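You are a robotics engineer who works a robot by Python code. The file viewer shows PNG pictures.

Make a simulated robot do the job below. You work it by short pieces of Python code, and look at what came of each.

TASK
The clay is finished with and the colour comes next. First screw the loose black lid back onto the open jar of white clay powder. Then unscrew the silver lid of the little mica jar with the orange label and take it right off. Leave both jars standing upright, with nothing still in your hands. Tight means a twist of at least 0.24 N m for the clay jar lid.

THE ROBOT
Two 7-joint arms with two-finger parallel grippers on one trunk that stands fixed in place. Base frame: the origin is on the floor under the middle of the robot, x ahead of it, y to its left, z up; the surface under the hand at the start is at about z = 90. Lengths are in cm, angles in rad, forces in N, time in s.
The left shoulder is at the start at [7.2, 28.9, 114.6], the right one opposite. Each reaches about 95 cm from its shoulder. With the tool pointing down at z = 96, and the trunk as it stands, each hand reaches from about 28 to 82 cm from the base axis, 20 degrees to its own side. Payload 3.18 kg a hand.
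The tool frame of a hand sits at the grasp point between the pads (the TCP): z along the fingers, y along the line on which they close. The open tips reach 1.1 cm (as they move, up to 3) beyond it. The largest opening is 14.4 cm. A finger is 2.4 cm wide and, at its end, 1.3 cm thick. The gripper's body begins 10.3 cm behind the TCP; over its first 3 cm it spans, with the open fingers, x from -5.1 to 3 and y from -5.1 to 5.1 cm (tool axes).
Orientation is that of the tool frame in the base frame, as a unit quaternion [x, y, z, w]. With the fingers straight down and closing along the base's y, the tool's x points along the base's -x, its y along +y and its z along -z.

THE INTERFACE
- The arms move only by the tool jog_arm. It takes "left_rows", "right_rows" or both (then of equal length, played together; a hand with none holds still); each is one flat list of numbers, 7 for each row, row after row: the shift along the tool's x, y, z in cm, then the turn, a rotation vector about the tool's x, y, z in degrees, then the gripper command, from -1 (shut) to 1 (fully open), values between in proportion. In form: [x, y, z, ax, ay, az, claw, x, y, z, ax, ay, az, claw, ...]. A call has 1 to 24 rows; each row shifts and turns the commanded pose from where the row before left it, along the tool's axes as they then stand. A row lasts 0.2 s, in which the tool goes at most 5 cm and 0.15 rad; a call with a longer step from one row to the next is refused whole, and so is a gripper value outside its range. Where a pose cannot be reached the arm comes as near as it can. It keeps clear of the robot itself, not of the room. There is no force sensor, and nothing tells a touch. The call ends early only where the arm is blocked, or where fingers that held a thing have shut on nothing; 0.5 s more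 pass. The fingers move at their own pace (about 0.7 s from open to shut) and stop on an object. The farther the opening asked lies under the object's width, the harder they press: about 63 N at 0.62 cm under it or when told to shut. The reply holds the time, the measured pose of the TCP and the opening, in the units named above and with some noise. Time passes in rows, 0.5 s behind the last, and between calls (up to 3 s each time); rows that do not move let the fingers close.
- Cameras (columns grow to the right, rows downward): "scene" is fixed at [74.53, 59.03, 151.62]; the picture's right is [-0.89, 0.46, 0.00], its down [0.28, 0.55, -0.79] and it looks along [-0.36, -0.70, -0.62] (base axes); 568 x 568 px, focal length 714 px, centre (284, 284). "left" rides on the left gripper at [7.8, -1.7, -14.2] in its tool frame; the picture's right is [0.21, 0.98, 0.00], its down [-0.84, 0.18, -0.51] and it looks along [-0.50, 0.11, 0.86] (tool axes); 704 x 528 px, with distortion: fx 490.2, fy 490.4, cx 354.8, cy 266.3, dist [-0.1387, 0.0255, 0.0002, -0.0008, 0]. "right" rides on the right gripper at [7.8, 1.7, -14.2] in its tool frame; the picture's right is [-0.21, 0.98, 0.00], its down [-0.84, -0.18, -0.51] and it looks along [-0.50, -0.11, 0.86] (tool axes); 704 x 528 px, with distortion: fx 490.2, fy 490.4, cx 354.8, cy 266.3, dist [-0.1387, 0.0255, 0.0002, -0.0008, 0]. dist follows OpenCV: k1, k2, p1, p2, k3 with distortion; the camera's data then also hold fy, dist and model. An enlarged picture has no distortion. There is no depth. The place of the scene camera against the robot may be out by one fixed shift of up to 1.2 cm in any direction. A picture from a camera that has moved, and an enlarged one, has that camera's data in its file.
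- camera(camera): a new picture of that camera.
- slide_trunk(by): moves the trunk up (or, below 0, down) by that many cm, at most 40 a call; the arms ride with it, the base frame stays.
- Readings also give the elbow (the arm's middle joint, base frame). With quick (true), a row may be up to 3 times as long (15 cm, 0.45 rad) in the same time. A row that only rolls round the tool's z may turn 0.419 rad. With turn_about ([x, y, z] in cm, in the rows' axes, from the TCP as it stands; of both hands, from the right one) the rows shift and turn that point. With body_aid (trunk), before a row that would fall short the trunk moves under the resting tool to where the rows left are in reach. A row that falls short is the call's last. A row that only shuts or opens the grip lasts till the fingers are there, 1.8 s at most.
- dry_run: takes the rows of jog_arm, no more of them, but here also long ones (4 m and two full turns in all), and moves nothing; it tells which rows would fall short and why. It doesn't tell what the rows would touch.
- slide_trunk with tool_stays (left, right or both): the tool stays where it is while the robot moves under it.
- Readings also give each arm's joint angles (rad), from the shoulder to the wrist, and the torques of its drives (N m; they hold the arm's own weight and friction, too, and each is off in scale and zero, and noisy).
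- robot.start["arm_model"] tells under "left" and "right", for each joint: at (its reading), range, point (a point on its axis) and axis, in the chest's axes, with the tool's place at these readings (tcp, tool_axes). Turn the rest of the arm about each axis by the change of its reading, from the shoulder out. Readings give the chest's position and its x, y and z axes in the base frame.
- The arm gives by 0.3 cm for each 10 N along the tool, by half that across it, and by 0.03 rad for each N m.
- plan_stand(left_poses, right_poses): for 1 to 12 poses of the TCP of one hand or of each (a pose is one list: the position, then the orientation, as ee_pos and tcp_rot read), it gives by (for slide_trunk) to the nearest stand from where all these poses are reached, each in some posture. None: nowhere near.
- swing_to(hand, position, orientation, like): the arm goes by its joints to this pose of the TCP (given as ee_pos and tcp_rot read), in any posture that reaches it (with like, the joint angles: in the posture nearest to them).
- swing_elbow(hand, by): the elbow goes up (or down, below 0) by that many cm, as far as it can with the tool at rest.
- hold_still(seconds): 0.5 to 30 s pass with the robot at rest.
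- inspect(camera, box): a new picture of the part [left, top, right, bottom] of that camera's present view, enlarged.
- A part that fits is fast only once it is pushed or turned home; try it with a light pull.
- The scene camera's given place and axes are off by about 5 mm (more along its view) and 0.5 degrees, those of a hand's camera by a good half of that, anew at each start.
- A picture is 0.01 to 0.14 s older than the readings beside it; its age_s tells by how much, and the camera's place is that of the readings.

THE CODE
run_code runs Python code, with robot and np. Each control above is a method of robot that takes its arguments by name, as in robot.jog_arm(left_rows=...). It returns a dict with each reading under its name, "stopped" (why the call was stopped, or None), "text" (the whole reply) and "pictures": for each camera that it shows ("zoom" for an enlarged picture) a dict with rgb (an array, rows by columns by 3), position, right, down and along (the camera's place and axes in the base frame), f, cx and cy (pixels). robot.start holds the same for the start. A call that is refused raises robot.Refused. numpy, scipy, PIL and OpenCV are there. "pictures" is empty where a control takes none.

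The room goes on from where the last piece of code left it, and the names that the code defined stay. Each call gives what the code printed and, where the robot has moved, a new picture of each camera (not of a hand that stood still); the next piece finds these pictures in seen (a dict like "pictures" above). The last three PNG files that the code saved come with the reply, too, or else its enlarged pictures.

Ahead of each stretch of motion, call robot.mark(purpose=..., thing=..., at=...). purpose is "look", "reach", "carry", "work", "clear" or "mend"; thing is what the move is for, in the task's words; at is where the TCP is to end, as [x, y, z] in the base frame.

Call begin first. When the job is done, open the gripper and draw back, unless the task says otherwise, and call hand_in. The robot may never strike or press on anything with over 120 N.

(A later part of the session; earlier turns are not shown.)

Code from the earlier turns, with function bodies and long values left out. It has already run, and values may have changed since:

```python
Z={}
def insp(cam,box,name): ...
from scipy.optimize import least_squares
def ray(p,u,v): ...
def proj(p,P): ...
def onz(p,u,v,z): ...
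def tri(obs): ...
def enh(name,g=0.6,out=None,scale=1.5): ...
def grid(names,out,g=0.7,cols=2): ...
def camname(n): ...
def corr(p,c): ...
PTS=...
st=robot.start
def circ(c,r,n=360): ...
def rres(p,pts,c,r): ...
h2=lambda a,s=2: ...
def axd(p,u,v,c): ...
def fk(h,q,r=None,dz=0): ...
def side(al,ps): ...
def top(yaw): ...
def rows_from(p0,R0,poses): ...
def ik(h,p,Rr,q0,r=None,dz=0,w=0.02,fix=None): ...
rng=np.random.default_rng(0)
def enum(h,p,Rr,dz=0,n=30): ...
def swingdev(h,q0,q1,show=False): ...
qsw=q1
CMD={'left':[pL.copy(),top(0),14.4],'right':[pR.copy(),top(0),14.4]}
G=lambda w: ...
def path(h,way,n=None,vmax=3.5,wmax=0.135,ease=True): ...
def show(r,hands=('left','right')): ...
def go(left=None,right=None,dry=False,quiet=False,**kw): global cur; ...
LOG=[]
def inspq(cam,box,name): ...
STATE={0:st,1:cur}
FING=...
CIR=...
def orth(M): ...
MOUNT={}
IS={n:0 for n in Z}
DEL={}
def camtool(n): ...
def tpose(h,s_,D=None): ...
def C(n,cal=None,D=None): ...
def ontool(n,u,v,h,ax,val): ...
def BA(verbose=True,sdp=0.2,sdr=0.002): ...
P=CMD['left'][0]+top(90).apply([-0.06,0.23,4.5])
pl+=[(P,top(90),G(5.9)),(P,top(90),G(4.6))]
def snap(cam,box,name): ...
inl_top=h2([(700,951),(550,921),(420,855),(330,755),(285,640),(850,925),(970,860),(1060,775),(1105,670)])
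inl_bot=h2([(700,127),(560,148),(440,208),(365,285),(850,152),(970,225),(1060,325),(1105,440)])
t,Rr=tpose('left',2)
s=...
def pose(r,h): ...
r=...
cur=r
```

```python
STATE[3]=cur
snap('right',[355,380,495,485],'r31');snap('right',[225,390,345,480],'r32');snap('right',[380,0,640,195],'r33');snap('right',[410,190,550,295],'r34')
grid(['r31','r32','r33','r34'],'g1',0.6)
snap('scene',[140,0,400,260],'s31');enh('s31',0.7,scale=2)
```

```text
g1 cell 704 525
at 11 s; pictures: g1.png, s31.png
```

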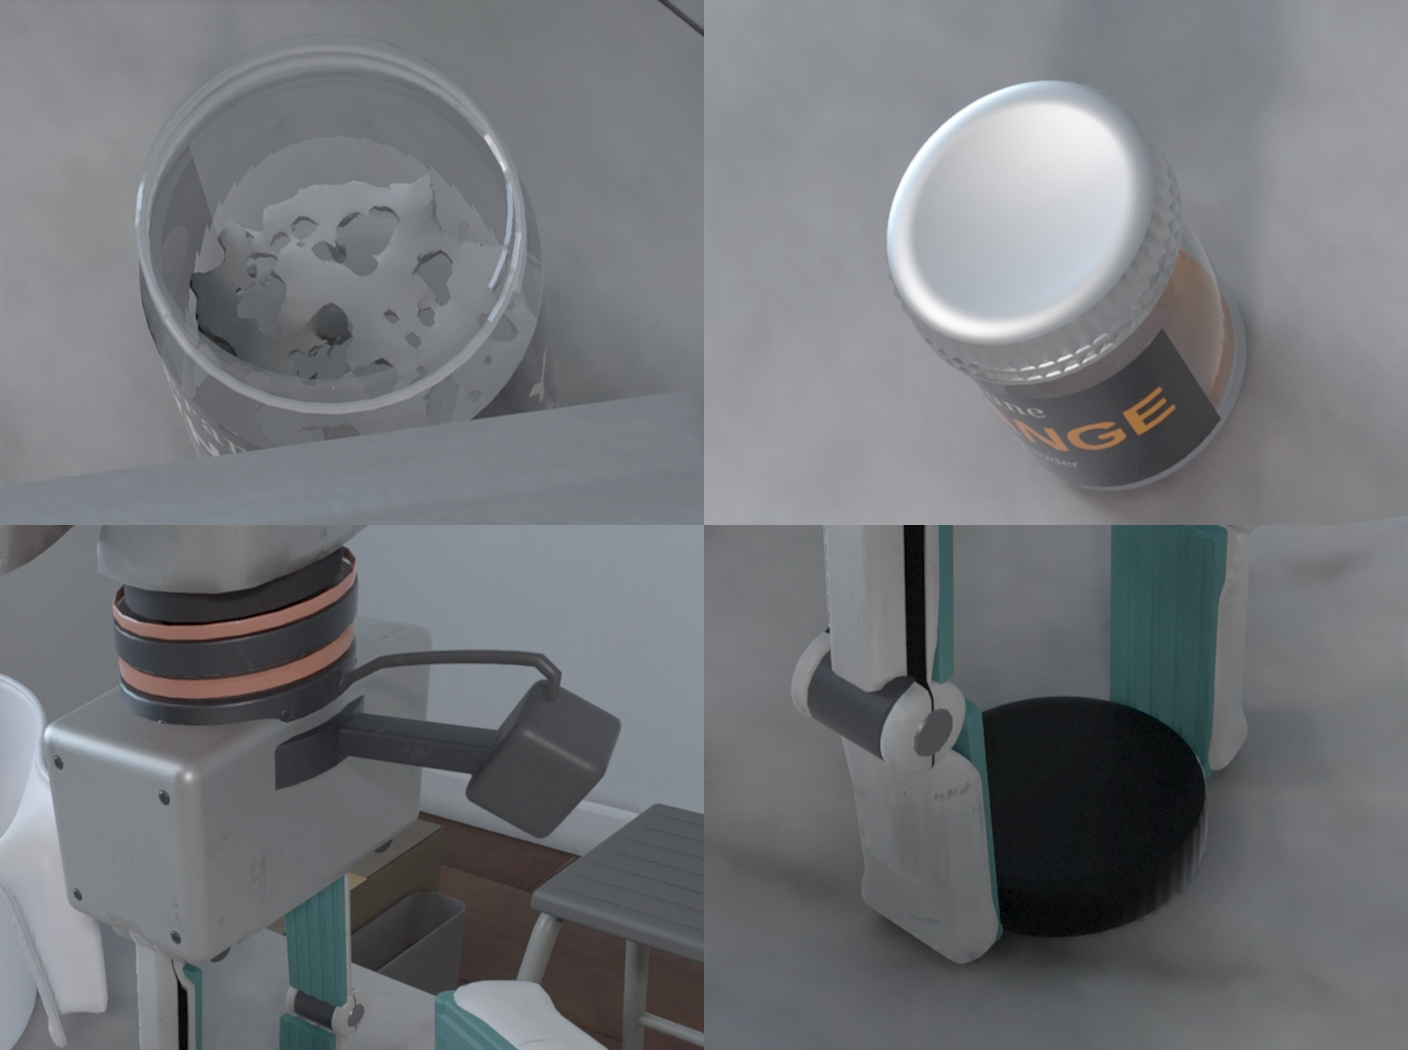

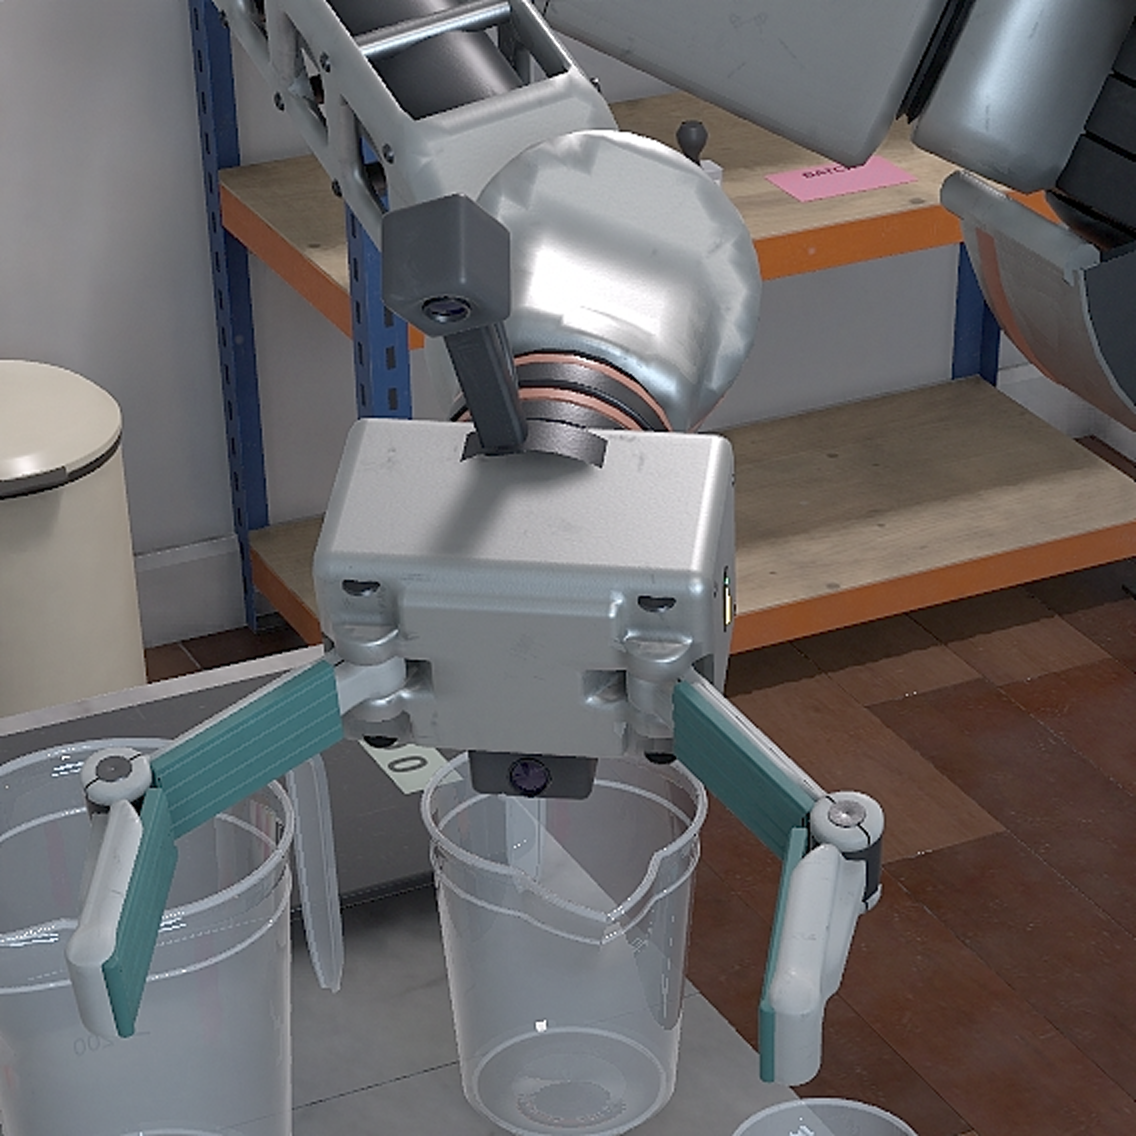

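```python
DEL.clear()
PTS['mtop'].append(('r32',1021-704,212));PTS['gtip'].append(('l22',278,117));PTS['wcorn']=PTS['wcorn'][:2]
CIR['clayrim'][1].append(('r31',[(330,33),(230,62),(160,135),(430,62),(500,135)]))
CIR['lidtop2']=([71.24,17.6,91,2.72],[('l21',inl_top),('s21',h2([(640,645),(520,672),(420,755),(380,870),(750,680),(810,750)])),('r34',np.array([(1070,696),(1000,706),(1140,709),(1190,750)])-[704,525])])
CIR['lidbot2']=([71.24,17.6,90,2.78],[('l21',inl_bot),('r34',np.array([(1060,937),(1010,932),(1130,923),(1185,886)])-[704,525]),('s21',h2([(560,1083),(480,1066)]))])
FING+=[('l21',324/2,288/2,'left',1,-1,2),('l21',1136/2,452/2,'left',1,1,2),('s21',428/2,1046/2,'left',-1,-1,2),('s21',845/2,862/2,'left',-1,1,2),('r34',1005-704,936-525,'left',1,1,2),
       ('s31',117/2,962/2,'right',1,1,3),('s31',131/2,1038/2,'right',-1,1,3),('s31',759/2,1004/2,'right',1,-1,3),('s31',761/2,1082/2,'right',-1,-1,3)]
W=BA(sdp=0.08)
```

```text
gtip [78.374 11.578 90.075] 0.031
gc1 [69.777  1.881 90.034] 0.013
gc2 [70.445  1.362 90.072] 0.011
seam [ 61.64  -21.36   89.882] 0.014
flam [ 63.722 -21.514  91.341] 0.016
disp1 [ 36.151 -35.713  91.864] 0.02
disp2 [ 36.105 -41.653  91.87 ] 0.006
wdot [52.482  8.503 92.263] 0.006
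wcorn [53.512  8.983 94.044] 0.004
wcorn2 [53.546  8.984 90.397] 0.023
mtop [46.984 13.072 94.67 ] 0.035
odot [46.778 14.6   91.729] 0.014
lidtop [71.414 17.673 91.038  2.716] 0.051
clayrim [53.925  6.384 95.749  2.397] 0.08
lidbot [71.418 17.675 89.955  2.78 ] 0.022
lidtop2 [71.318 17.668 91.097  2.683] 0.041
lidbot2 [71.319 17.678 89.967  2.78 ] 0.016
b1 [ -4.948  -1.512 -11.381] 0.008
b2 [ -5.047   1.51  -11.37 ] 0.017
fing [0.01 0.01 0.01 0.01 0.01 0.01 0.   0.01 0.03 0.03 0.03 0.02 0.   0.
 0.01 0.   0.03 0.02 0.   0.01 0.03 0.04 0.01 0.04 0.04 0.06 0.05]
[(('left', 0), 1.09, 0.02), (('left', 1), 2.75, 0.01), (('left', 2), 2.99, -0.05), (('right', 0), 1.09, 0.01), (('right', 3), 1.2, 0.01)]
{'scene': array([-0.11 ,  0.896, -0.083,  0.002, -0.005, -0.001]), 'left': array([ 0.247, -0.153, -0.075, -0.003,  0.   , -0.   ]), 'right': array([ 0.042, -0.119, -0.053, -0.001,  0.001,  0.005])} sd circ [0.052 0.051 0.074 0.015 0.045 0.05  0.063 0.017 0.056 0.055 0.103 0.036
 0.053 0.054 0.089 0.035 0.057 0.057 0.093 0.038] cost 32.21365397387558
('left', 0) fit delta [ 0.006  0.014 -0.011 -0.    -0.001 -0.   ] camera-derived delta [0.059 0.152 0.037]
('left', 1) fit delta [ 0.002 -0.012  0.014  0.     0.001  0.001] camera-derived delta [ 0.039 -0.154  0.004]
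('left', 2) fit delta [ 0.024 -0.001  0.016  0.     0.     0.001] camera-derived delta [0.07  0.158 0.045]
('right', 0) fit delta [ 0.009  0.058 -0.053  0.001  0.001 -0.001] camera-derived delta [ 0.134 -0.015  0.008]
('right', 3) fit delta [-0.044 -0.064  0.04  -0.     0.001  0.   ] camera-derived delta [ 0.093 -0.05  -0.126]
at 11 s; pictures: none, as the robot has not moved
```

```python
from scipy.spatial import cKDTree
TZ=89.96;CL=W['clayrim'][:2].copy();MI=W['mtop'][:2].copy()
cups=[]
for rs,ss,ls in [([(376,897),(306,962),(376,1027),(445,960)],[(215,514),(45,625),(220,733),(384,618)],[(755,960)]),([(355,712),(276,790),(348,866),(428,785)],[(592,402),(428,503),(595,607),(757,505)],[(725,806),(775,762),(820,894),(867,850)]),([(212,592),(290,679),(378,582)],[(920,267),(765,360),(930,459),(1082,367)],[(770,724),(821,672)])]:
    rs=np.array(rs)-[0,525];ls=np.array(ls)-[704,525]
    s=least_squares(lambda x:rres(C('rc'),rs,x[:3],x[3])+rres(C('scup'),h2(ss),x[:3],x[3])+rres(C('lc'),ls,x[:3],x[3]),np.r_[onz(C('rc'),*rs.mean(0),95.4),3]);print(s.x);cups.append(s.x)
def boxp(x,y,z,d=0.25):
    ax=[np.linspace(a,b,max(2,int(abs(b-a)/d)+1)) for a,b in (x,y,z)];X=np.stack(np.meshgrid(*ax,indexing='ij'),-1)
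    m=np.zeros(X.shape[:3],bool);m[[0,-1]]=True;m[:,[0,-1]]=True;m[:,:,[0,-1]]=True;return X[m]
def tipz(w): return float(np.interp(w,[0,3.3,5.5,7,8.2,11,14.4],[2.7,3.0,3.0,2.9,2.75,2.2,1.1]))
_hc={}
def hand(h,w):
    if (h,round(w,1)) in _hc: return _hc[(h,round(w,1))]
    t=tipz(w);a=w/2;parts={}
    f=np.vstack([boxp((-1.2,1.2),(a,a+1.3),(t-6,t)),boxp((-1.6,1.6),(a+.3,a+2.2),(t-7.1,t-5.4))])
    l=boxp((-1.2,1.2),(-.8,.8),(0,1),0.1);l=np.c_[l[:,0],l[:,1]+(a+1.3)*(1-l[:,2])+3.7*l[:,2],(t-6.2)*(1-l[:,2])-10*l[:,2]]
    f=np.vstack([f,l]);parts['fing']=np.vstack([f,f*[1,-1,1]])
    parts['body']=boxp((-2.6,2.6),(-5.1,5.1),(-16,-10.3),0.4);parts['box']=boxp((-5.1,-2.6),(-1.6,1.6),(-15,-11),0.4)
    m,M=MOUNT[h];parts['cam']=m+boxp((-1.4,1.4),(-1.4,1.4),(-3,0),0.4)@M.T
    u=rng.normal(size=(1500,3));parts['wrist']=u/np.linalg.norm(u,axis=1)[:,None]*5+[0,0,-25.1]
    parts['neck']=np.vstack([circ([0,0,z],3.5,40) for z in np.arange(-22,-15.9,0.5)])
    _hc[(h,round(w,1))]=parts;return parts
def cyl_d(P,c,r0,r1,z0,z1):
    rr=np.interp(P[:,2],[z0,z1],[r0,r1]);dr=np.linalg.norm(P[:,:2]-c,axis=1)-rr;dz=np.maximum(P[:,2]-z1,z0-P[:,2])
    return np.where((dr>0)&(dz>0),np.hypot(dr,dz),np.maximum(dr,dz)).min()
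OBS={'clay':lambda P:cyl_d(P,CL,2.7,2.78,TZ,96.0),'mica':lambda P:cyl_d(P,MI,1.62,1.8,TZ,94.67),'table':lambda P:np.where(P[:,0]>30.8,P[:,2]-TZ,np.hypot(30.8-P[:,0],np.maximum(P[:,2]-TZ,0))).min(),'jug':lambda P:cyl_d(P,[37.7,-18.3],3.5,5,TZ,101.3)}
for i,c in enumerate(cups): OBS['cup%d'%i]=(lambda c:lambda P:cyl_d(P,c[:2],2.1,3.02,TZ,c[2]+.05))(c)
def clear(h,p,Rr,w):
    H={k:p+Rr.apply(v) for k,v in hand(h,w).items()};out={}
    for o,f in OBS.items():
        d={k:f(v) for k,v in H.items()};k=min(d,key=d.get);out[o]=(round(float(d[k]),2),k)
    return out
def holdpose(c,al,ps,sl,zl):
    Rr=side(al,ps);low=np.r_[c+sl*np.array([np.cos(np.radians(ps)),np.sin(np.radians(ps))]),TZ+zl];return low-Rr.apply([-1.2,0,3.0]),Rr
def sweepclear(p,Rr,w,c,ztcp,wl):
    L=np.vstack(list(hand('left',wl).values()));T=cKDTree(np.c_[np.hypot(L[:,0],L[:,1]),ztcp-L[:,2]]);out={}
    for k in ('fing','cam'):
        P=p+Rr.apply(hand('right',w)[k]);out[k]=round(float(T.query(np.c_[np.linalg.norm(P[:,:2]-c,axis=1),P[:,2]])[0].min()),2)
    return out
for al in (23,25,27):
    for ps in (6,8,10):
        p,Rr=holdpose(CL,al,ps,0.1,0.3);c=clear('right',p,Rr,6.4);c.pop('jug');c.pop('cup2')
        print(al,ps,p,c,sweepclear(p,Rr,5.35,CL,98.0,5.5),sweepclear(p,Rr,5.35,CL,98.0,6.5)['fing'])
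for al in (17,19):
    for ps in (25,30,35):
        p,Rr=holdpose(MI,al,ps,0.2,0.25);c=clear('right',p,Rr,5);c.pop('cup0')
        print(al,ps,p,c,sweepclear(p,Rr,3.2,MI,96.9,3.5))
```

```text
[50.987 -3.423 95.497  3.001]
[43.5   -3.415 95.49   2.99 ]
[36.003 -4.409 95.507  2.997]
23 6 [51.745  6.155 92.537] {'clay': (0.46, 'fing'), 'mica': (0.2, 'fing'), 'table': (0.32, 'fing'), 'cup0': (1.1, 'fing'), 'cup1': (0.61, 'body')} {'fing': 0.59, 'cam': 4.48} 0.16
23 8 [51.754  6.079 92.537] {'clay': (0.46, 'fing'), 'mica': (0.39, 'fing'), 'table': (0.32, 'fing'), 'cup0': (0.94, 'fing'), 'cup1': (0.19, 'body')} {'fing': 0.59, 'cam': 4.48} 0.16
23 10 [51.766  6.004 92.537] {'clay': (0.46, 'fing'), 'mica': (0.6, 'fing'), 'table': (0.32, 'fing'), 'cup0': (0.76, 'fing'), 'cup1': (-0.22, 'body')} {'fing': 0.59, 'cam': 4.48} 0.16
25 6 [51.825  6.164 92.615] {'clay': (0.46, 'fing'), 'mica': (0.21, 'fing'), 'table': (0.33, 'fing'), 'cup0': (1.07, 'fing'), 'cup1': (0.62, 'body')} {'fing': 0.46, 'cam': 3.7} 0.03
25 8 [51.834  6.09  92.615] {'clay': (0.46, 'fing'), 'mica': (0.4, 'fing'), 'table': (0.33, 'fing'), 'cup0': (0.9, 'fing'), 'cup1': (0.21, 'body')} {'fing': 0.46, 'cam': 3.7} 0.03
25 10 [51.846  6.018 92.615] {'clay': (0.46, 'fing'), 'mica': (0.6, 'fing'), 'table': (0.33, 'fing'), 'cup0': (0.73, 'fing'), 'cup1': (-0.2, 'body')} {'fing': 0.46, 'cam': 3.7} 0.03
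27 6 [51.908  6.172 92.691] {'clay': (0.46, 'fing'), 'mica': (0.21, 'fing'), 'table': (0.33, 'fing'), 'cup0': (1.04, 'fing'), 'cup1': (0.63, 'body')} {'fing': 0.28, 'cam': 2.92} 0.04
27 8 [51.917  6.102 92.691] {'clay': (0.46, 'fing'), 'mica': (0.4, 'fing'), 'table': (0.33, 'fing'), 'cup0': (0.89, 'fing'), 'cup1': (0.2, 'body')} {'fing': 0.28, 'cam': 2.92} 0.04
27 10 [51.928  6.032 92.691] {'clay': (0.46, 'fing'), 'mica': (0.6, 'fing'), 'table': (0.33, 'fing'), 'cup0': (0.73, 'fing'), 'cup1': (-0.17, 'body')} {'fing': 0.28, 'cam': 2.92} 0.04
17 25 [44.884 12.092 92.235] {'clay': (3.06, 'fing'), 'mica': (0.77, 'fing'), 'table': (0.25, 'fing'), 'jug': (15.13, 'wrist'), 'cup1': (5.56, 'body'), 'cup2': (3.09, 'body')} {'fing': 0.23, 'cam': 6.01}
17 30 [44.977 11.913 92.235] {'clay': (3.01, 'fing'), 'mica': (0.77, 'fing'), 'table': (0.25, 'fing'), 'jug': (12.87, 'wrist'), 'cup1': (4.46, 'body'), 'cup2': (1.53, 'body')} {'fing': 0.23, 'cam': 6.01}
17 35 [45.086 11.742 92.235] {'clay': (3.0, 'fing'), 'mica': (0.77, 'fing'), 'table': (0.25, 'fing'), 'jug': (10.59, 'wrist'), 'cup1': (3.39, 'body'), 'cup2': (0.07, 'body')} {'fing': 0.23, 'cam': 6.01}
19 25 [44.949 12.123 92.321] {'clay': (3.02, 'fing'), 'mica': (0.77, 'fing'), 'table': (0.25, 'fing'), 'jug': (14.95, 'wrist'), 'cup1': (5.55, 'body'), 'cup2': (3.08, 'body')} {'fing': 0.12, 'cam': 5.27}
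19 30 [45.039 11.949 92.321] {'clay': (2.98, 'fing'), 'mica': (0.77, 'fing'), 'table': (0.25, 'fing'), 'jug': (12.72, 'wrist'), 'cup1': (4.46, 'body'), 'cup2': (1.55, 'body')} {'fing': 0.12, 'cam': 5.27}
19 35 [45.145 11.784 92.321] {'clay': (2.99, 'fing'), 'mica': (0.77, 'fing'), 'table': (0.25, 'fing'), 'jug': (10.46, 'wrist'), 'cup1': (3.39, 'body'), 'cup2': (0.06, 'body')} {'fing': 0.12, 'cam': 5.27}
at 11 s; pictures: none, as the robot has not moved
```

```python
def tippose(c,al,ps,s,z):
    Rr=side(al,ps);return np.r_[c+s*np.array([np.cos(np.radians(ps)),np.sin(np.radians(ps))]),z]-Rr.apply([0,0,3.0]),Rr
pre=tippose(CL,30,7,0.7,97.0);HC=holdpose(CL,23,6,0.1,0.3)
pr=path('right',[([52.3,6.0,104],side(28,14),7.2),(*pre,6.9,2.0)],wmax=0.09)
pr=[(p,Rr,G(max(6.9,14.4-1.25*(i+1)))) for i,(p,Rr,g) in enumerate(pr)]
p0=CMD['left'][0]
pl=path('left',[(p0+[-0.3,-0.5,3],top(92),4.6,2.0),([68,13,101],top(150),4.6),([61,9,104],top(230),4.6),([*CL,104],top(310),4.6)],wmax=0.145)
print(len(pr),len(pl))
def check(pl,pr,wl=5.5):
    n=max(len(pl),len(pr))
    for i in range(n):
        a=pl[min(i,len(pl)-1)];b=pr[min(i,len(pr)-1)];wa=max(wl,(a[2]+1)*7.2)
        A=a[0]+a[1].apply(np.vstack(list(hand('left',wa).values())));B=b[0]+b[1].apply(np.vstack(list(hand('right',(b[2]+1)*7.2).values())))
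        c=clear('right',b[0],b[1],(b[2]+1)*7.2)
        print(i,a[0].round(1),b[0].round(1),round((b[2]+1)*7.2,1),'hands',cKDTree(A).query(B)[0].min().round(1),{k:v[0] for k,v in c.items()})
check(pl[::2],pr[::2])
go(left=pl,right=pr,dry=True)
HM=holdpose(MI,17,26,0.2,0.25)
print(robot.dry_run(right_rows=rows_from(*CMD['right'][:2],pr[::2]+[(*pre,0),(*HC,0),(*pre,0),(*tippose(MI,20,26,0.6,97.5),0),(*HM,0)]))['text'])
for y in (320,330,340):
    print(y,robot.dry_run(left_rows=rows_from(*CMD['left'][:2],pl[::3]+[([*CL,104],top(310),-.4),([*CL,99],top(y),-.4)]))['text'])
```

```text
14 30
0 [71.2 17.6 93.7] [ 52.   5. 112.] 13.2 hands 14.0 {'clay': 14.73, 'mica': 15.79, 'table': 19.79, 'jug': 11.49, 'cup0': 14.35, 'cup1': 14.22, 'cup2': 15.0}
1 [70.9 17.  96.6] [ 52.2   5.3 111.3] 10.7 hands 13.3 {'clay': 13.55, 'mica': 14.93, 'table': 19.42, 'jug': 11.76, 'cup0': 14.39, 'cup1': 14.08, 'cup2': 14.67}
2 [70.2 15.9 98.4] [ 52.2   5.5 109.8] 8.2 hands 11.9 {'clay': 11.69, 'mica': 13.4, 'table': 17.66, 'jug': 12.11, 'cup0': 13.29, 'cup1': 13.25, 'cup2': 13.85}
3 [69.3 14.6 99.7] [ 52.3   5.7 107.8] 6.9 hands 11.0 {'clay': 9.46, 'mica': 11.52, 'table': 15.47, 'jug': 12.73, 'cup0': 11.12, 'cup1': 11.87, 'cup2': 12.52}
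4 [ 68.3  13.3 100.7] [ 52.3   5.9 105.4] 6.9 hands 10.0 {'clay': 7.0, 'mica': 9.4, 'table': 13.0, 'jug': 12.89, 'cup0': 8.58, 'cup1': 10.23, 'cup2': 10.97}
5 [ 67.2  12.3 101.6] [ 52.3   6.1 102.6] 6.9 hands 9.6 {'clay': 4.18, 'mica': 7.16, 'table': 10.17, 'jug': 13.04, 'cup0': 5.87, 'cup1': 8.28, 'cup2': 9.26}
6 [ 65.8  11.4 102.5] [52.1  6.1 99.1] 6.9 hands 9.9 {'clay': 0.93, 'mica': 4.34, 'table': 6.69, 'jug': 12.84, 'cup0': 3.06, 'cup1': 5.21, 'cup2': 7.15}
7 [ 64.3  10.6 103.2] [52.1  6.1 99.1] 6.9 hands 8.2 {'clay': 0.93, 'mica': 4.34, 'table': 6.69, 'jug': 12.84, 'cup0': 3.06, 'cup1': 5.21, 'cup2': 7.15}
8 [ 62.7   9.8 103.8] [52.1  6.1 99.1] 6.9 hands 5.6 {'clay': 0.93, 'mica': 4.34, 'table': 6.69, 'jug': 12.84, 'cup0': 3.06, 'cup1': 5.21, 'cup2': 7.15}
9 [ 61.2   9.1 104. ] [52.1  6.1 99.1] 6.9 hands 3.6 {'clay': 0.93, 'mica': 4.34, 'table': 6.69, 'jug': 12.84, 'cup0': 3.06, 'cup1': 5.21, 'cup2': 7.15}
10 [ 59.8   8.5 104. ] [52.1  6.1 99.1] 6.9 hands 2.5 {'clay': 0.93, 'mica': 4.34, 'table': 6.69, 'jug': 12.84, 'cup0': 3.06, 'cup1': 5.21, 'cup2': 7.15}
11 [ 58.3   7.9 104. ] [52.1  6.1 99.1] 6.9 hands 1.9 {'clay': 0.93, 'mica': 4.34, 'table': 6.69, 'jug': 12.84, 'cup0': 3.06, 'cup1': 5.21, 'cup2': 7.15}
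12 [ 56.8   7.3 104. ] [52.1  6.1 99.1] 6.9 hands 1.9 {'clay': 0.93, 'mica': 4.34, 'table': 6.69, 'jug': 12.84, 'cup0': 3.06, 'cup1': 5.21, 'cup2': 7.15}
13 [ 55.4   6.8 104. ] [52.1  6.1 99.1] 6.9 hands 1.5 {'clay': 0.93, 'mica': 4.34, 'table': 6.69, 'jug': 12.84, 'cup0': 3.06, 'cup1': 5.21, 'cup2': 7.15}
14 [ 54.1   6.4 104. ] [52.1  6.1 99.1] 6.9 hands 0.4 {'clay': 0.93, 'mica': 4.34, 'table': 6.69, 'jug': 12.84, 'cup0': 3.06, 'cup1': 5.21, 'cup2': 7.15}
30 rows: every row is in reach
every row is in reach
320 every row is in reach
330 every row is in reach
340 every row is in reach
at 11 s; pictures: scene
```

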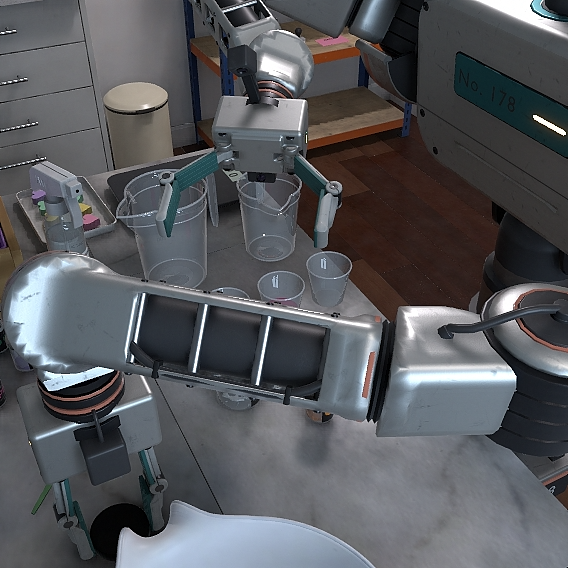

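```python
def simel(h,pp,step=1):
    q=np.array(cur[h+'_joint angles'])
    for i,a in enumerate(pp):
        q,e=ik(h,np.array(a[0]),a[1],q)
        if i%step==0 or i==len(pp)-1: print(i,np.round(a[0],1),q.round(2),fk(h,q)[2][3].round(0),round(e,2))
pre=tippose(CL,30,7,0.7,96.8)
pr=path('right',[([52.3,6.0,104],side(28,14),7.2),(*pre,6.9,1.6)],wmax=0.085)
pr=[(p,Rr,G(max(6.9,14.4-1.25*(i+1)))) for i,(p,Rr,g) in enumerate(pr)]
simel('right',pr+[HC,pre,tippose(MI,20,26,0.6,97.5),HM])
pl=path('left',[(p0+[-0.3,-0.5,3],top(92),4.6,2.0),([68,13,100.5],top(140),4.6),([63,9.5,102],top(200),4.6)],wmax=0.145);print(len(pl),len(pr))
```

```text
0 [ 52.    5.  111.9] [ 2.15  0.6  -1.94  2.31  0.41 -0.72 -1.18] [ 36. -47. 128.] 0.0
1 [ 52.1   5.1 111.6] [ 2.17  0.56 -1.94  2.32  0.48 -0.82 -1.13] [ 36. -46. 129.] 0.0
2 [ 52.2   5.3 111. ] [ 2.18  0.51 -1.94  2.34  0.58 -0.96 -1.06] [ 37. -44. 130.] 0.0
3 [ 52.2   5.4 110.3] [ 2.2   0.45 -1.94  2.34  0.68 -1.09 -0.99] [ 37. -42. 131.] 0.0
4 [ 52.2   5.5 109.5] [ 2.21  0.39 -1.94  2.34  0.78 -1.21 -0.9 ] [ 38. -40. 131.] 0.0
5 [ 52.3   5.6 108.6] [ 2.22  0.32 -1.94  2.33  0.88 -1.33 -0.82] [ 38. -38. 132.] 0.0
6 [ 52.3   5.7 107.6] [ 2.23  0.25 -1.94  2.31  0.98 -1.43 -0.73] [ 38. -35. 133.] 0.0
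7 [ 52.3   5.8 106.6] [ 2.25  0.18 -1.94  2.28  1.08 -1.52 -0.65] [ 38. -33. 133.] 0.0
8 [ 52.3   5.9 105.5] [ 2.26  0.11 -1.95  2.24  1.19 -1.59 -0.57] [ 38. -30. 134.] 0.0
9 [ 52.3   6.  104.4] [ 2.27  0.04 -1.96  2.2   1.29 -1.64 -0.5 ] [ 38. -28. 134.] 0.0
10 [ 52.3   6.  103.2] [ 2.27 -0.   -1.97  2.18  1.34 -1.68 -0.44] [ 38. -26. 134.] 0.0
11 [ 52.2   6.1 101.7] [ 2.25 -0.04 -1.99  2.16  1.36 -1.7  -0.39] [ 38. -25. 133.] 0.0
12 [ 52.1   6.1 100. ] [ 2.24 -0.08 -2.02  2.13  1.38 -1.72 -0.34] [ 38. -23. 133.] 0.0
13 [52.1  6.1 98.8] [ 2.22 -0.11 -2.03  2.12  1.39 -1.74 -0.31] [ 39. -22. 132.] 0.0
14 [52.   6.2 98.3] [ 2.21 -0.12 -2.04  2.11  1.4  -1.74 -0.29] [ 39. -22. 132.] 0.0
15 [51.7  6.2 92.5] [ 2.11 -0.28 -2.21  2.08  1.32 -1.92  0.  ] [ 39. -16. 127.] 0.0
16 [52.   6.2 98.3] [ 2.2  -0.11 -2.03  2.11  1.4  -1.77 -0.29] [ 39. -22. 131.] 0.0
17 [45.  12.1 98.5] [ 2.16 -0.22 -2.05  2.26  1.11 -1.89 -0.17] [ 39. -18. 130.] 0.0
18 [44.9 12.1 92.2] [ 2.01 -0.32 -2.22  2.2   1.03 -2.04 -0.  ] [ 40. -15. 124.] 0.0
17 15
at 11 s; pictures: none, as the robot has not moved
```

```python
if go(left=pl,right=pr,dry=True):
    robot.mark(purpose='reach',thing='jar of white clay powder',at=list(HC[0]))
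    r=go(left=pl,right=pr)
    STATE[4]=cur
    snap('right',None,'r40');snap('right',[230,150,490,345],'r41');snap('scene',[170,200,430,460],'s41');enh('r41',0.6,scale=2);enh('s41',0.7,scale=2)
```

```text
17 rows: every row is in reach
time: 13.4
left_ee_pos: [69.51, 14.74, 99.21]
left_tcp_rot: [0.865, -0.503, 0.001, -0.002]
left_grip_width: 4.57
left_joint angles: [1.759, 0.251, -1.431, 0.995, -2.358, 2.18, -1.073]
left_joint torques: [29.48, 0.61, 7.3, 0.77, 0.12, -0.1, 0.16]
left_elbow: [43.02, 35.06, 118.1]
right_ee_pos: [52.3, 5.59, 108.57]
right_tcp_rot: [0.792, 0.233, 0.538, -0.174]
right_grip_width: 6.89
right_joint angles: [2.103, 0.356, -1.843, 2.325, 0.897, -1.398, -0.906]
right_joint torques: [19.19, 0.1, 8.55, -3.11, -1.18, -0.77, 0.03]
right_elbow: [39.33, -38.81, 129.01]
left joints allow a turn about the tool's z of: [1.92, -4.189]
right joints allow a turn about the tool's z of: [4.712, -2.269]
trunk travel left (down, up): [-23.0, 14.0]
chest position: [5.18, 0.01, 114.97]
chest axes: [[0.9948, 0.0, -0.102], [0.0, 1.0, 0.0002], [0.102, -0.0002, 0.9948]]
stopped in row 7 (left hand): the held thing left the tool; the commanded pose is now the measured one
left [69.477 14.799 99.169] err [ 6.48  5.3  -2.83] rot err [ 0.006 -0.001 -1.405] w 4.57 q [ 1.76  0.25 -1.43  1.   -2.36  2.18 -1.07] el [ 43.  35. 118.] tq [29.48, 0.61, 7.3, 0.77, 0.12, -0.1, 0.16]
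right [ 52.277   5.713 108.709] err [ 0.24 -0.44 10.41] rot err [ 0.076 -0.137  0.463] w 6.89 q [ 2.1   0.36 -1.84  2.33  0.9  -1.4  -0.91] el [ 39. -39. 129.] tq [19.19, 0.1, 8.55, -3.11, -1.18, -0.77, 0.03]
t 13.4 stopped stopped in row 7 (left hand): the held thing left the tool; the commanded pose is now the measured one chest [5.18, 0.01, 114.97]
at 13 s; pictures: scene, right, left, r41.png, s41.png
```

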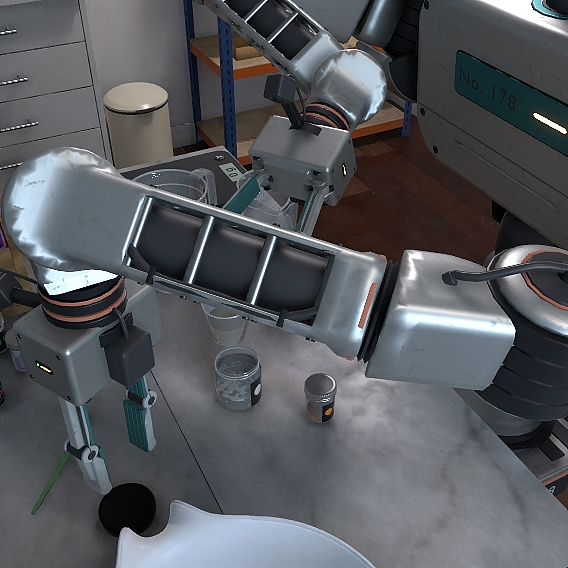

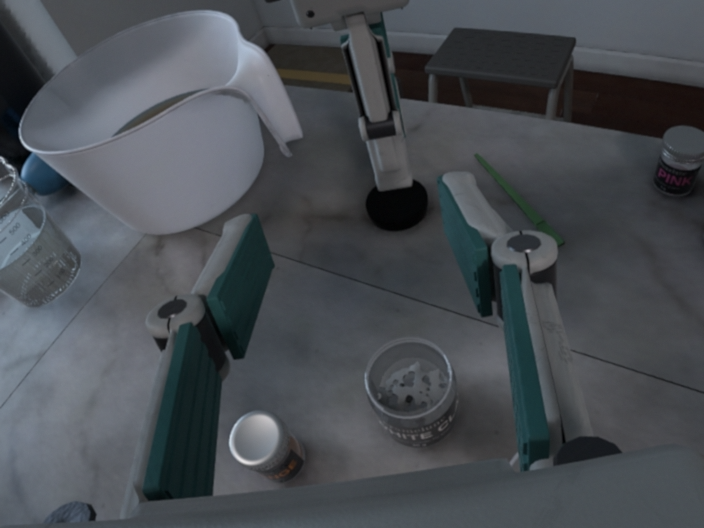

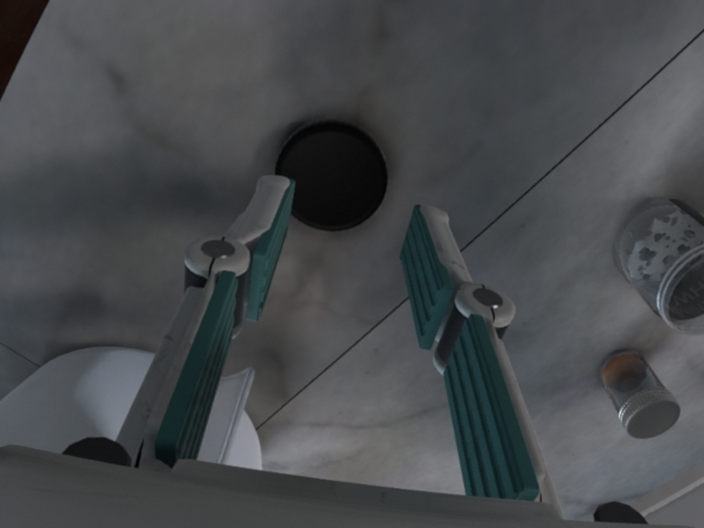

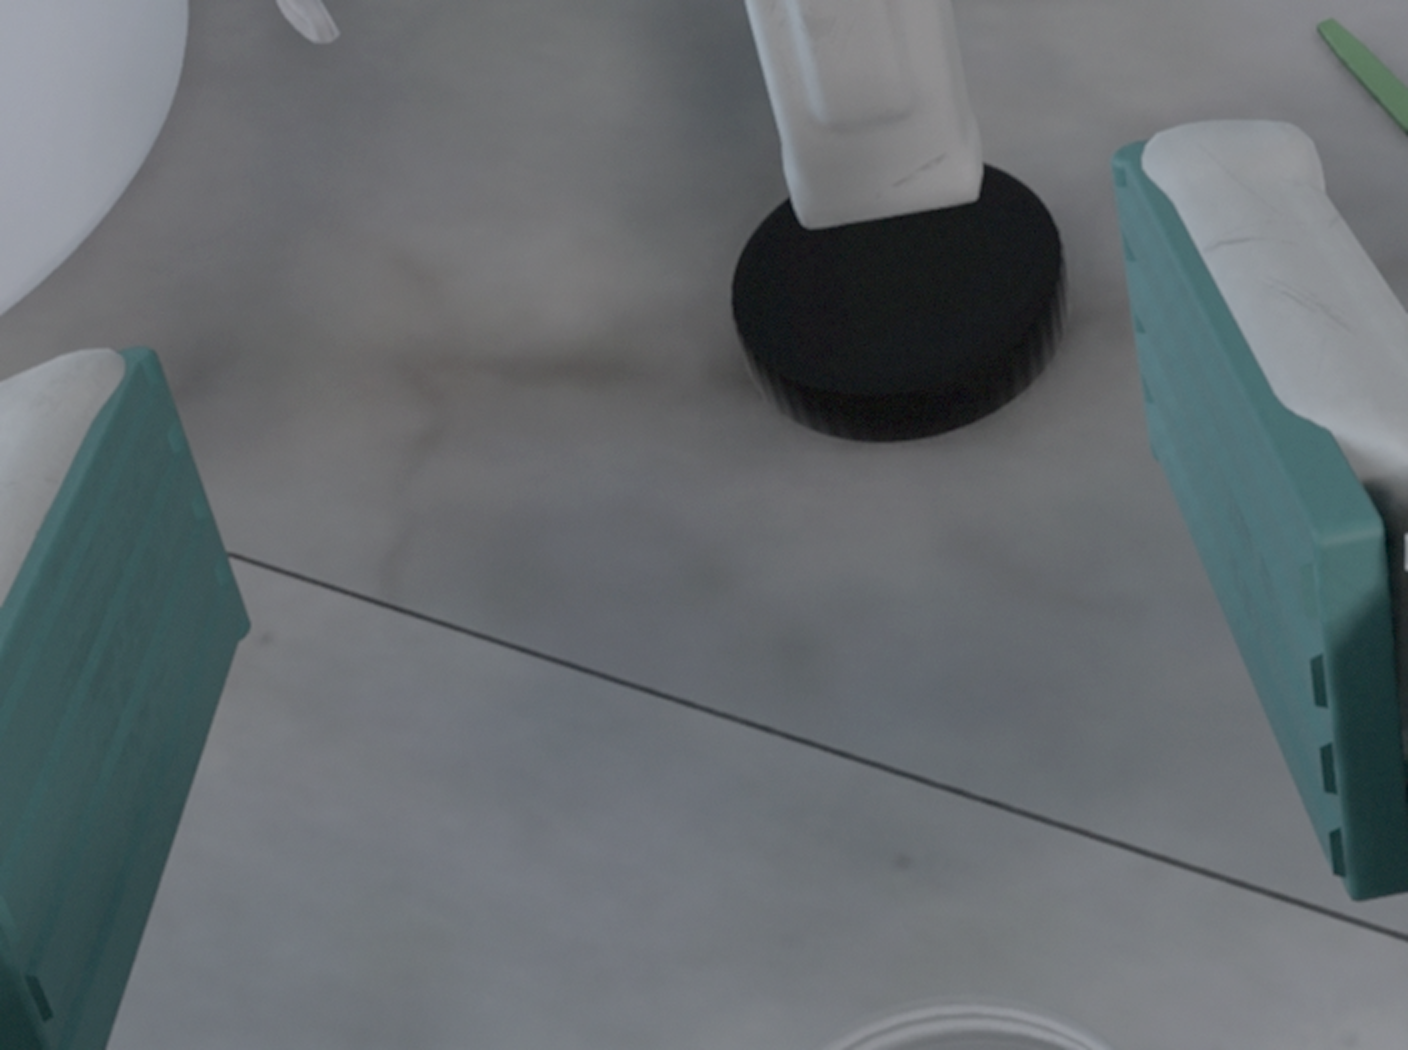

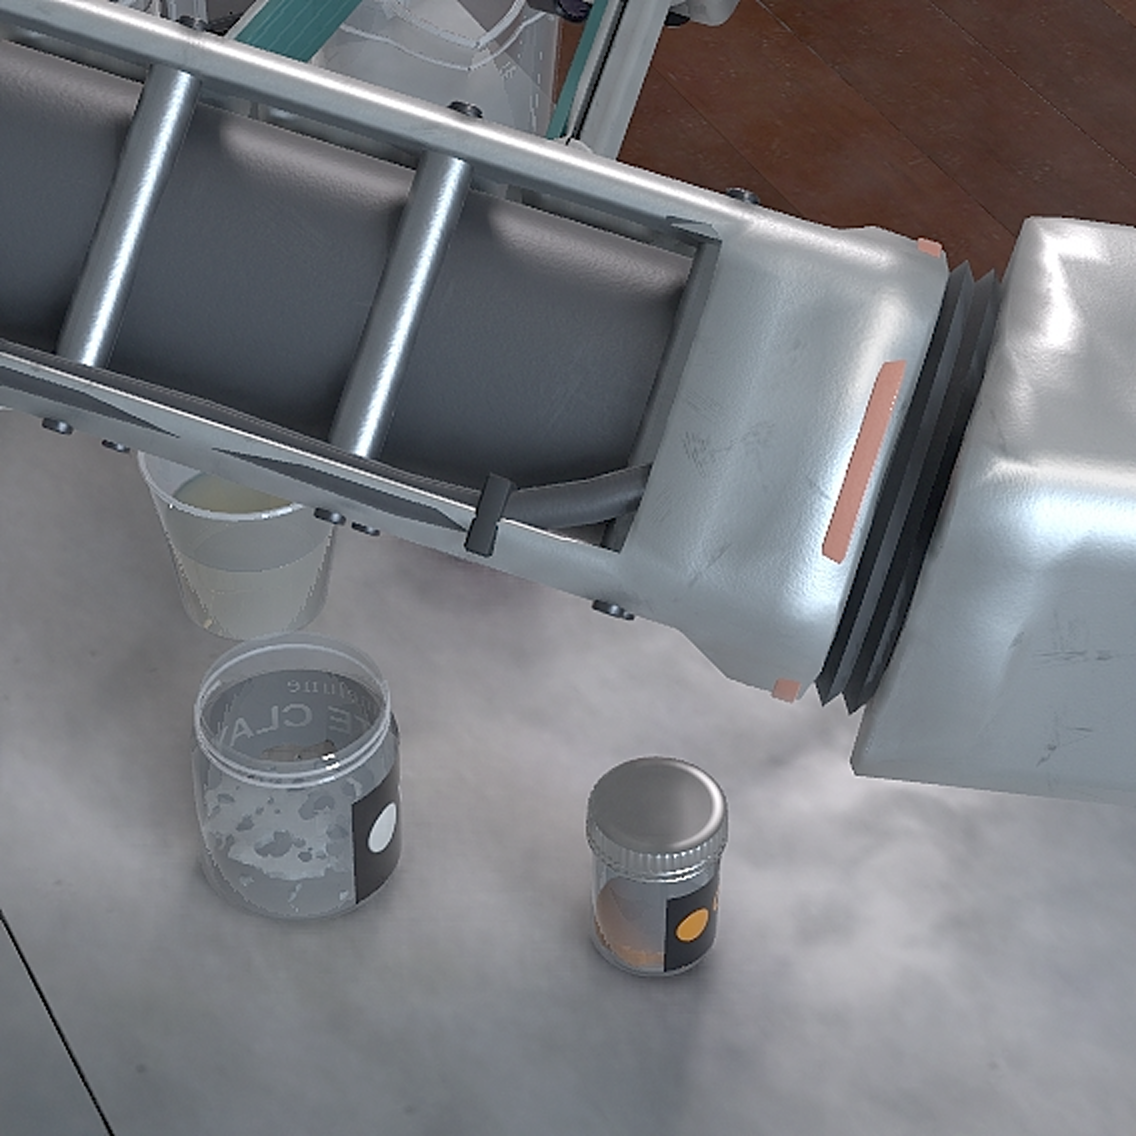

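```python
print('gripping: pad top',ontool('l21',130/2,712/2,'left',0,1.2),ontool('l21',1323/2,928/2,'left',0,1.2),'tips',ontool('l21',324/2,288/2,'left',0,1.2),ontool('l21',1136/2,452/2,'left',0,1.2))
print('free 8.18: pad top',ontool('l12',850-704,440,'left',0,1.2),ontool('l13',517,1035-525,'left',0,1.2),'tips',ontool('l12',1091-704,74,'left',0,1.2),ontool('l13',300,610-525,'left',0,1.2))
snap('left',[245,110,425,245],'l41');snap('scene',[85,465,185,565],'s42');enh('l41',0.45,scale=2);enh('s42',0.5,scale=1.5);enh('r34',0.45,scale=2)
print(fk('left',STATE[3]['left_joint angles'],STATE[3])[0],np.degrees((pose(cur,'left')[1]*top(0).inv()).as_rotvec()))
```

```text
gripping: pad top [ 1.2  -2.92 -2.67] [ 1.2   2.93 -2.66] tips [ 1.2  -2.72  3.04] [1.2  2.71 3.  ]
free 8.18: pad top [ 1.2  -4.28 -2.97] [ 1.2   4.28 -2.93] tips [ 1.2  -4.11  2.81] [1.2  4.1  2.77]
[71.303 17.672 93.038] [ -0.116  -0.352 119.495]
at 13 s; pictures: l41.png, s42.png, r34.png
```

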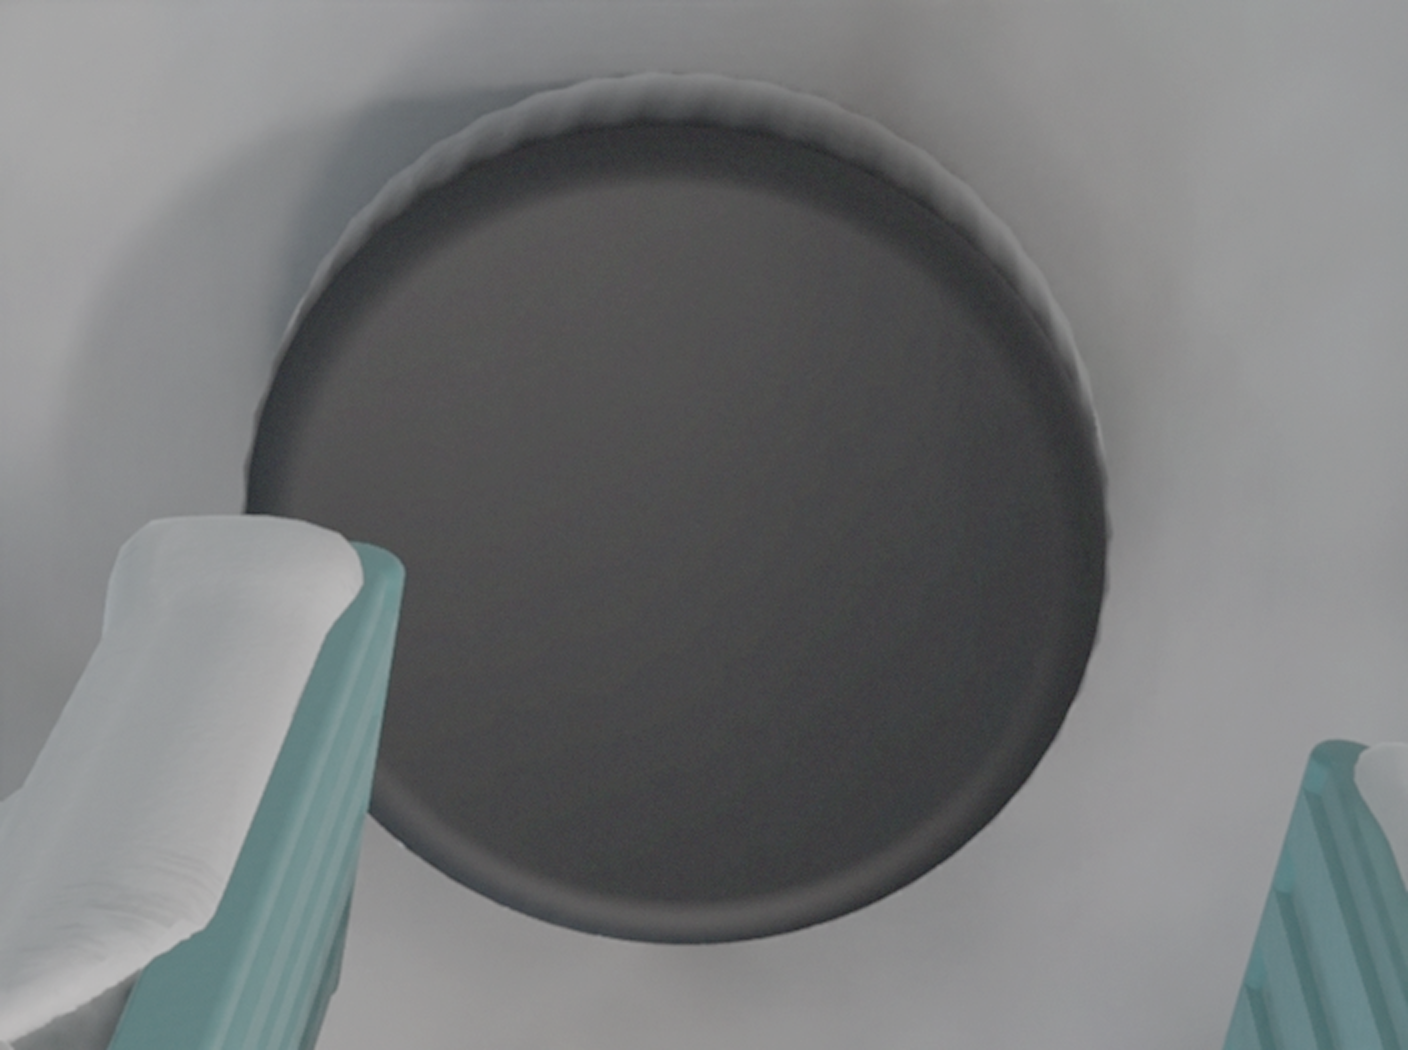

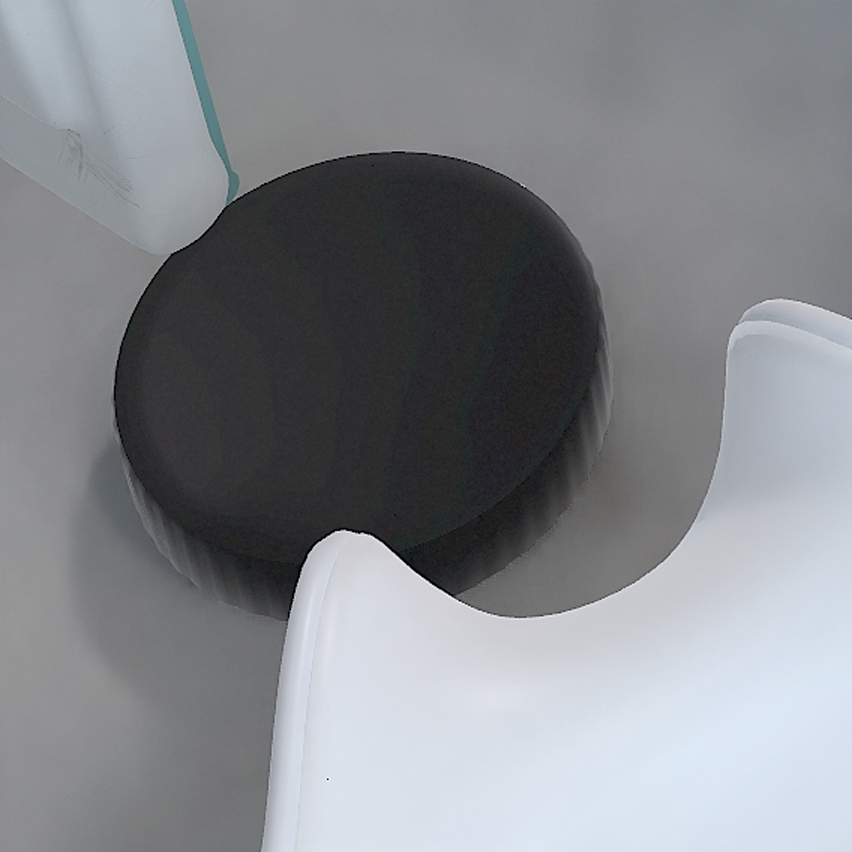

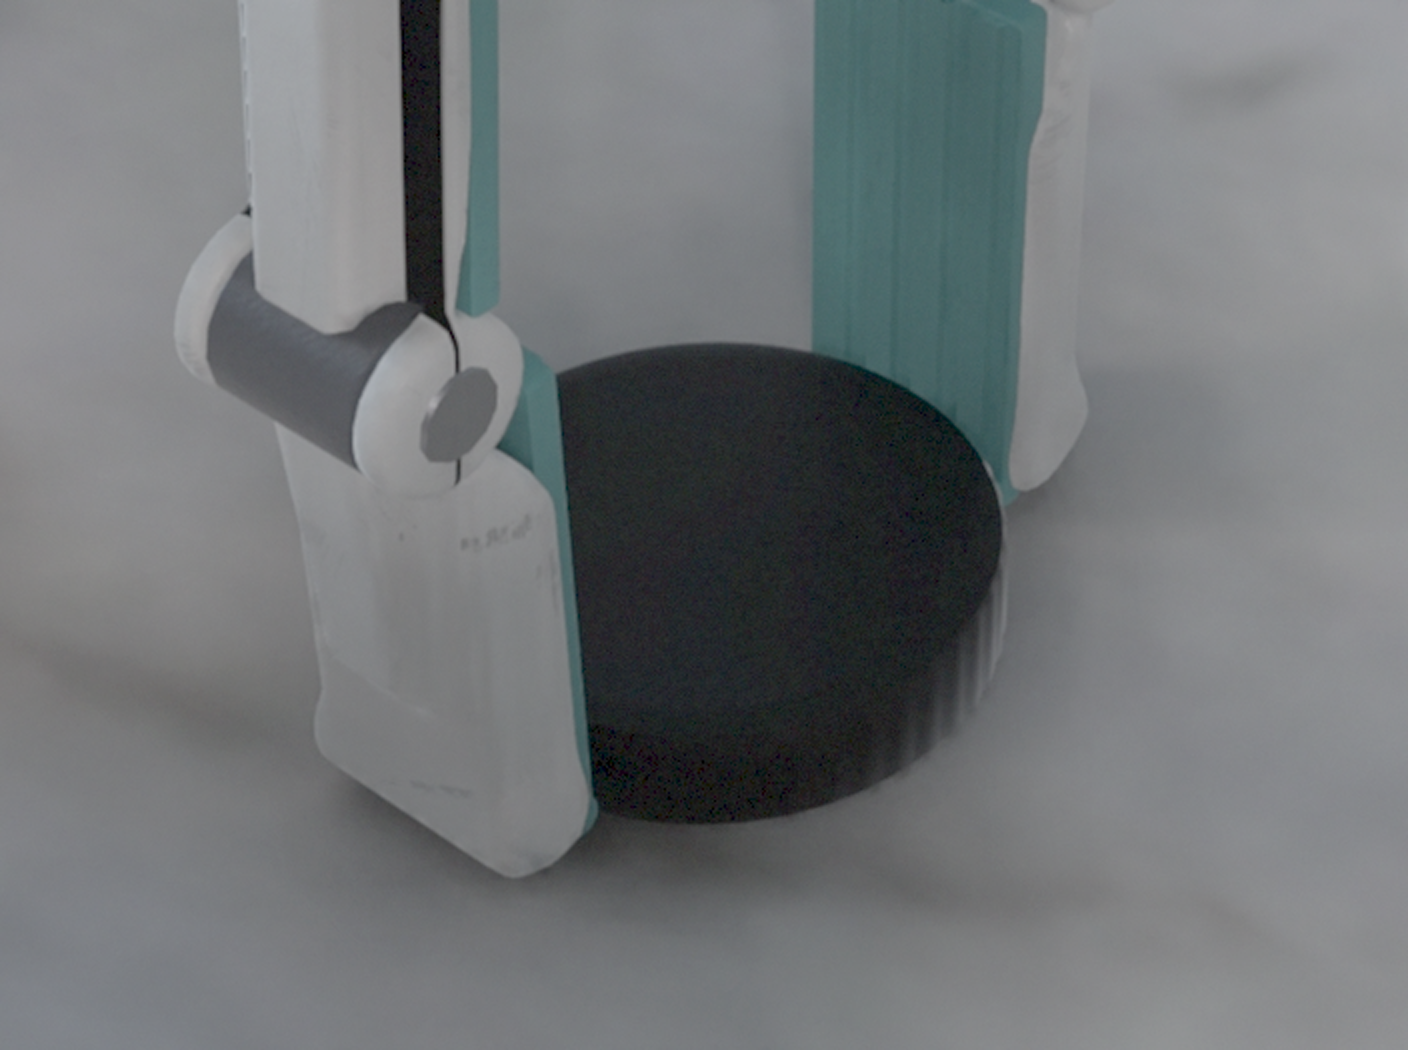

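```python
print([a[2] for a in pl[:8]])
G=lambda w: round(float(np.clip(w/7.2-1,-1,1)),4)
a_top=h2([(690,944),(540,918),(420,853),(850,910),(980,825),(1070,705)]);a_bot=h2([(670,72),(520,99),(390,183),(300,305),(830,101),(960,185),(1060,310)])
b_top=h2([(395,152),(300,170),(150,280),(114,390),(500,174),(570,230)],1.5);b_bot=h2([(280,619),(200,590),(500,572),(570,500)],1.5)
c_top=h2([(732,300),(755,233),(1030,188),(1060,240)]);c_bot=h2([(885,441),(810,428),(970,421),(1040,370)])
for obs in ([('l41',a_top,a_bot)],[('s42',b_top,b_bot)],[('r41',c_top,c_bot)]):
    s=least_squares(lambda x:sum([rres(C(n),tp,np.r_[x,91.04],2.716)+rres(C(n),bt,np.r_[x,89.96],2.78) for n,tp,bt in obs],[]),[70,16]);print(obs[0][0],s.x,np.abs(s.fun).max().round(2))
for h in ('left','right'): p,Rr=pose(cur,h);CMD[h]=[p,Rr,{'left':4.6,'right':6.9}[h]]
print([ (np.round(a[0],2),np.round((a[1]*CMD['right'][1].inv()).as_rotvec(),3)) for a in pr[4:8]])
```

```text
[-0.36111111111111116, -0.36111111111111116, -0.36111111111111116, -0.36111111111111116, -0.36111111111111116, -0.36111111111111116, -0.36111111111111116, -0.36111111111111116]
l41 [70.013 15.677] 0.04
s42 [69.964 15.705] 0.03
r41 [70.194 15.851] 0.04
[(array([ 52.24,   5.54, 109.51]), array([ 0.012, -0.018,  0.075])), (array([ 52.27,   5.65, 108.62]), array([-0.004,  0.004, -0.003])), (array([ 52.29,   5.75, 107.64]), array([-0.019,  0.026, -0.082])), (array([ 52.3 ,   5.84, 106.6 ]), array([-0.034,  0.048, -0.16 ]))]
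at 13 s; pictures: none, as the robot has not moved
```

```python
P=np.array([70.0,15.7,93.05])
pl=path('left',[([69.98,15.66,95.8],top(125),7.5,1.2),(P,top(125),7.5,1.2)])
pl=[(p,Rr,G(7.5)) for p,Rr,g in pl]
pl+=[(P,top(125),G(6.0)),(P,top(125),-1)]
robot.mark(purpose='mend',thing='black lid',at=list(P))
r=go(left=pl);STATE[5]=cur
snap('left',[230,130,470,310],'l51');enh('l51',0.45,scale=2)
```

```text
left [70.076 15.783 93.169] err [0.08 0.08 0.12] rot err [ 0.002 -0.002  0.   ] w 5.46 q [ 1.66  0.27 -1.42  1.01 -2.38  2.08 -0.94] el [ 43.  35. 115.] tq [29.9, 0.26, 7.4, 1.61, 0.16, -0.09, 0.16]
t 16.6 stopped None chest [5.17, 0.03, 114.97]
at 17 s; pictures: scene, left, l51.png
```

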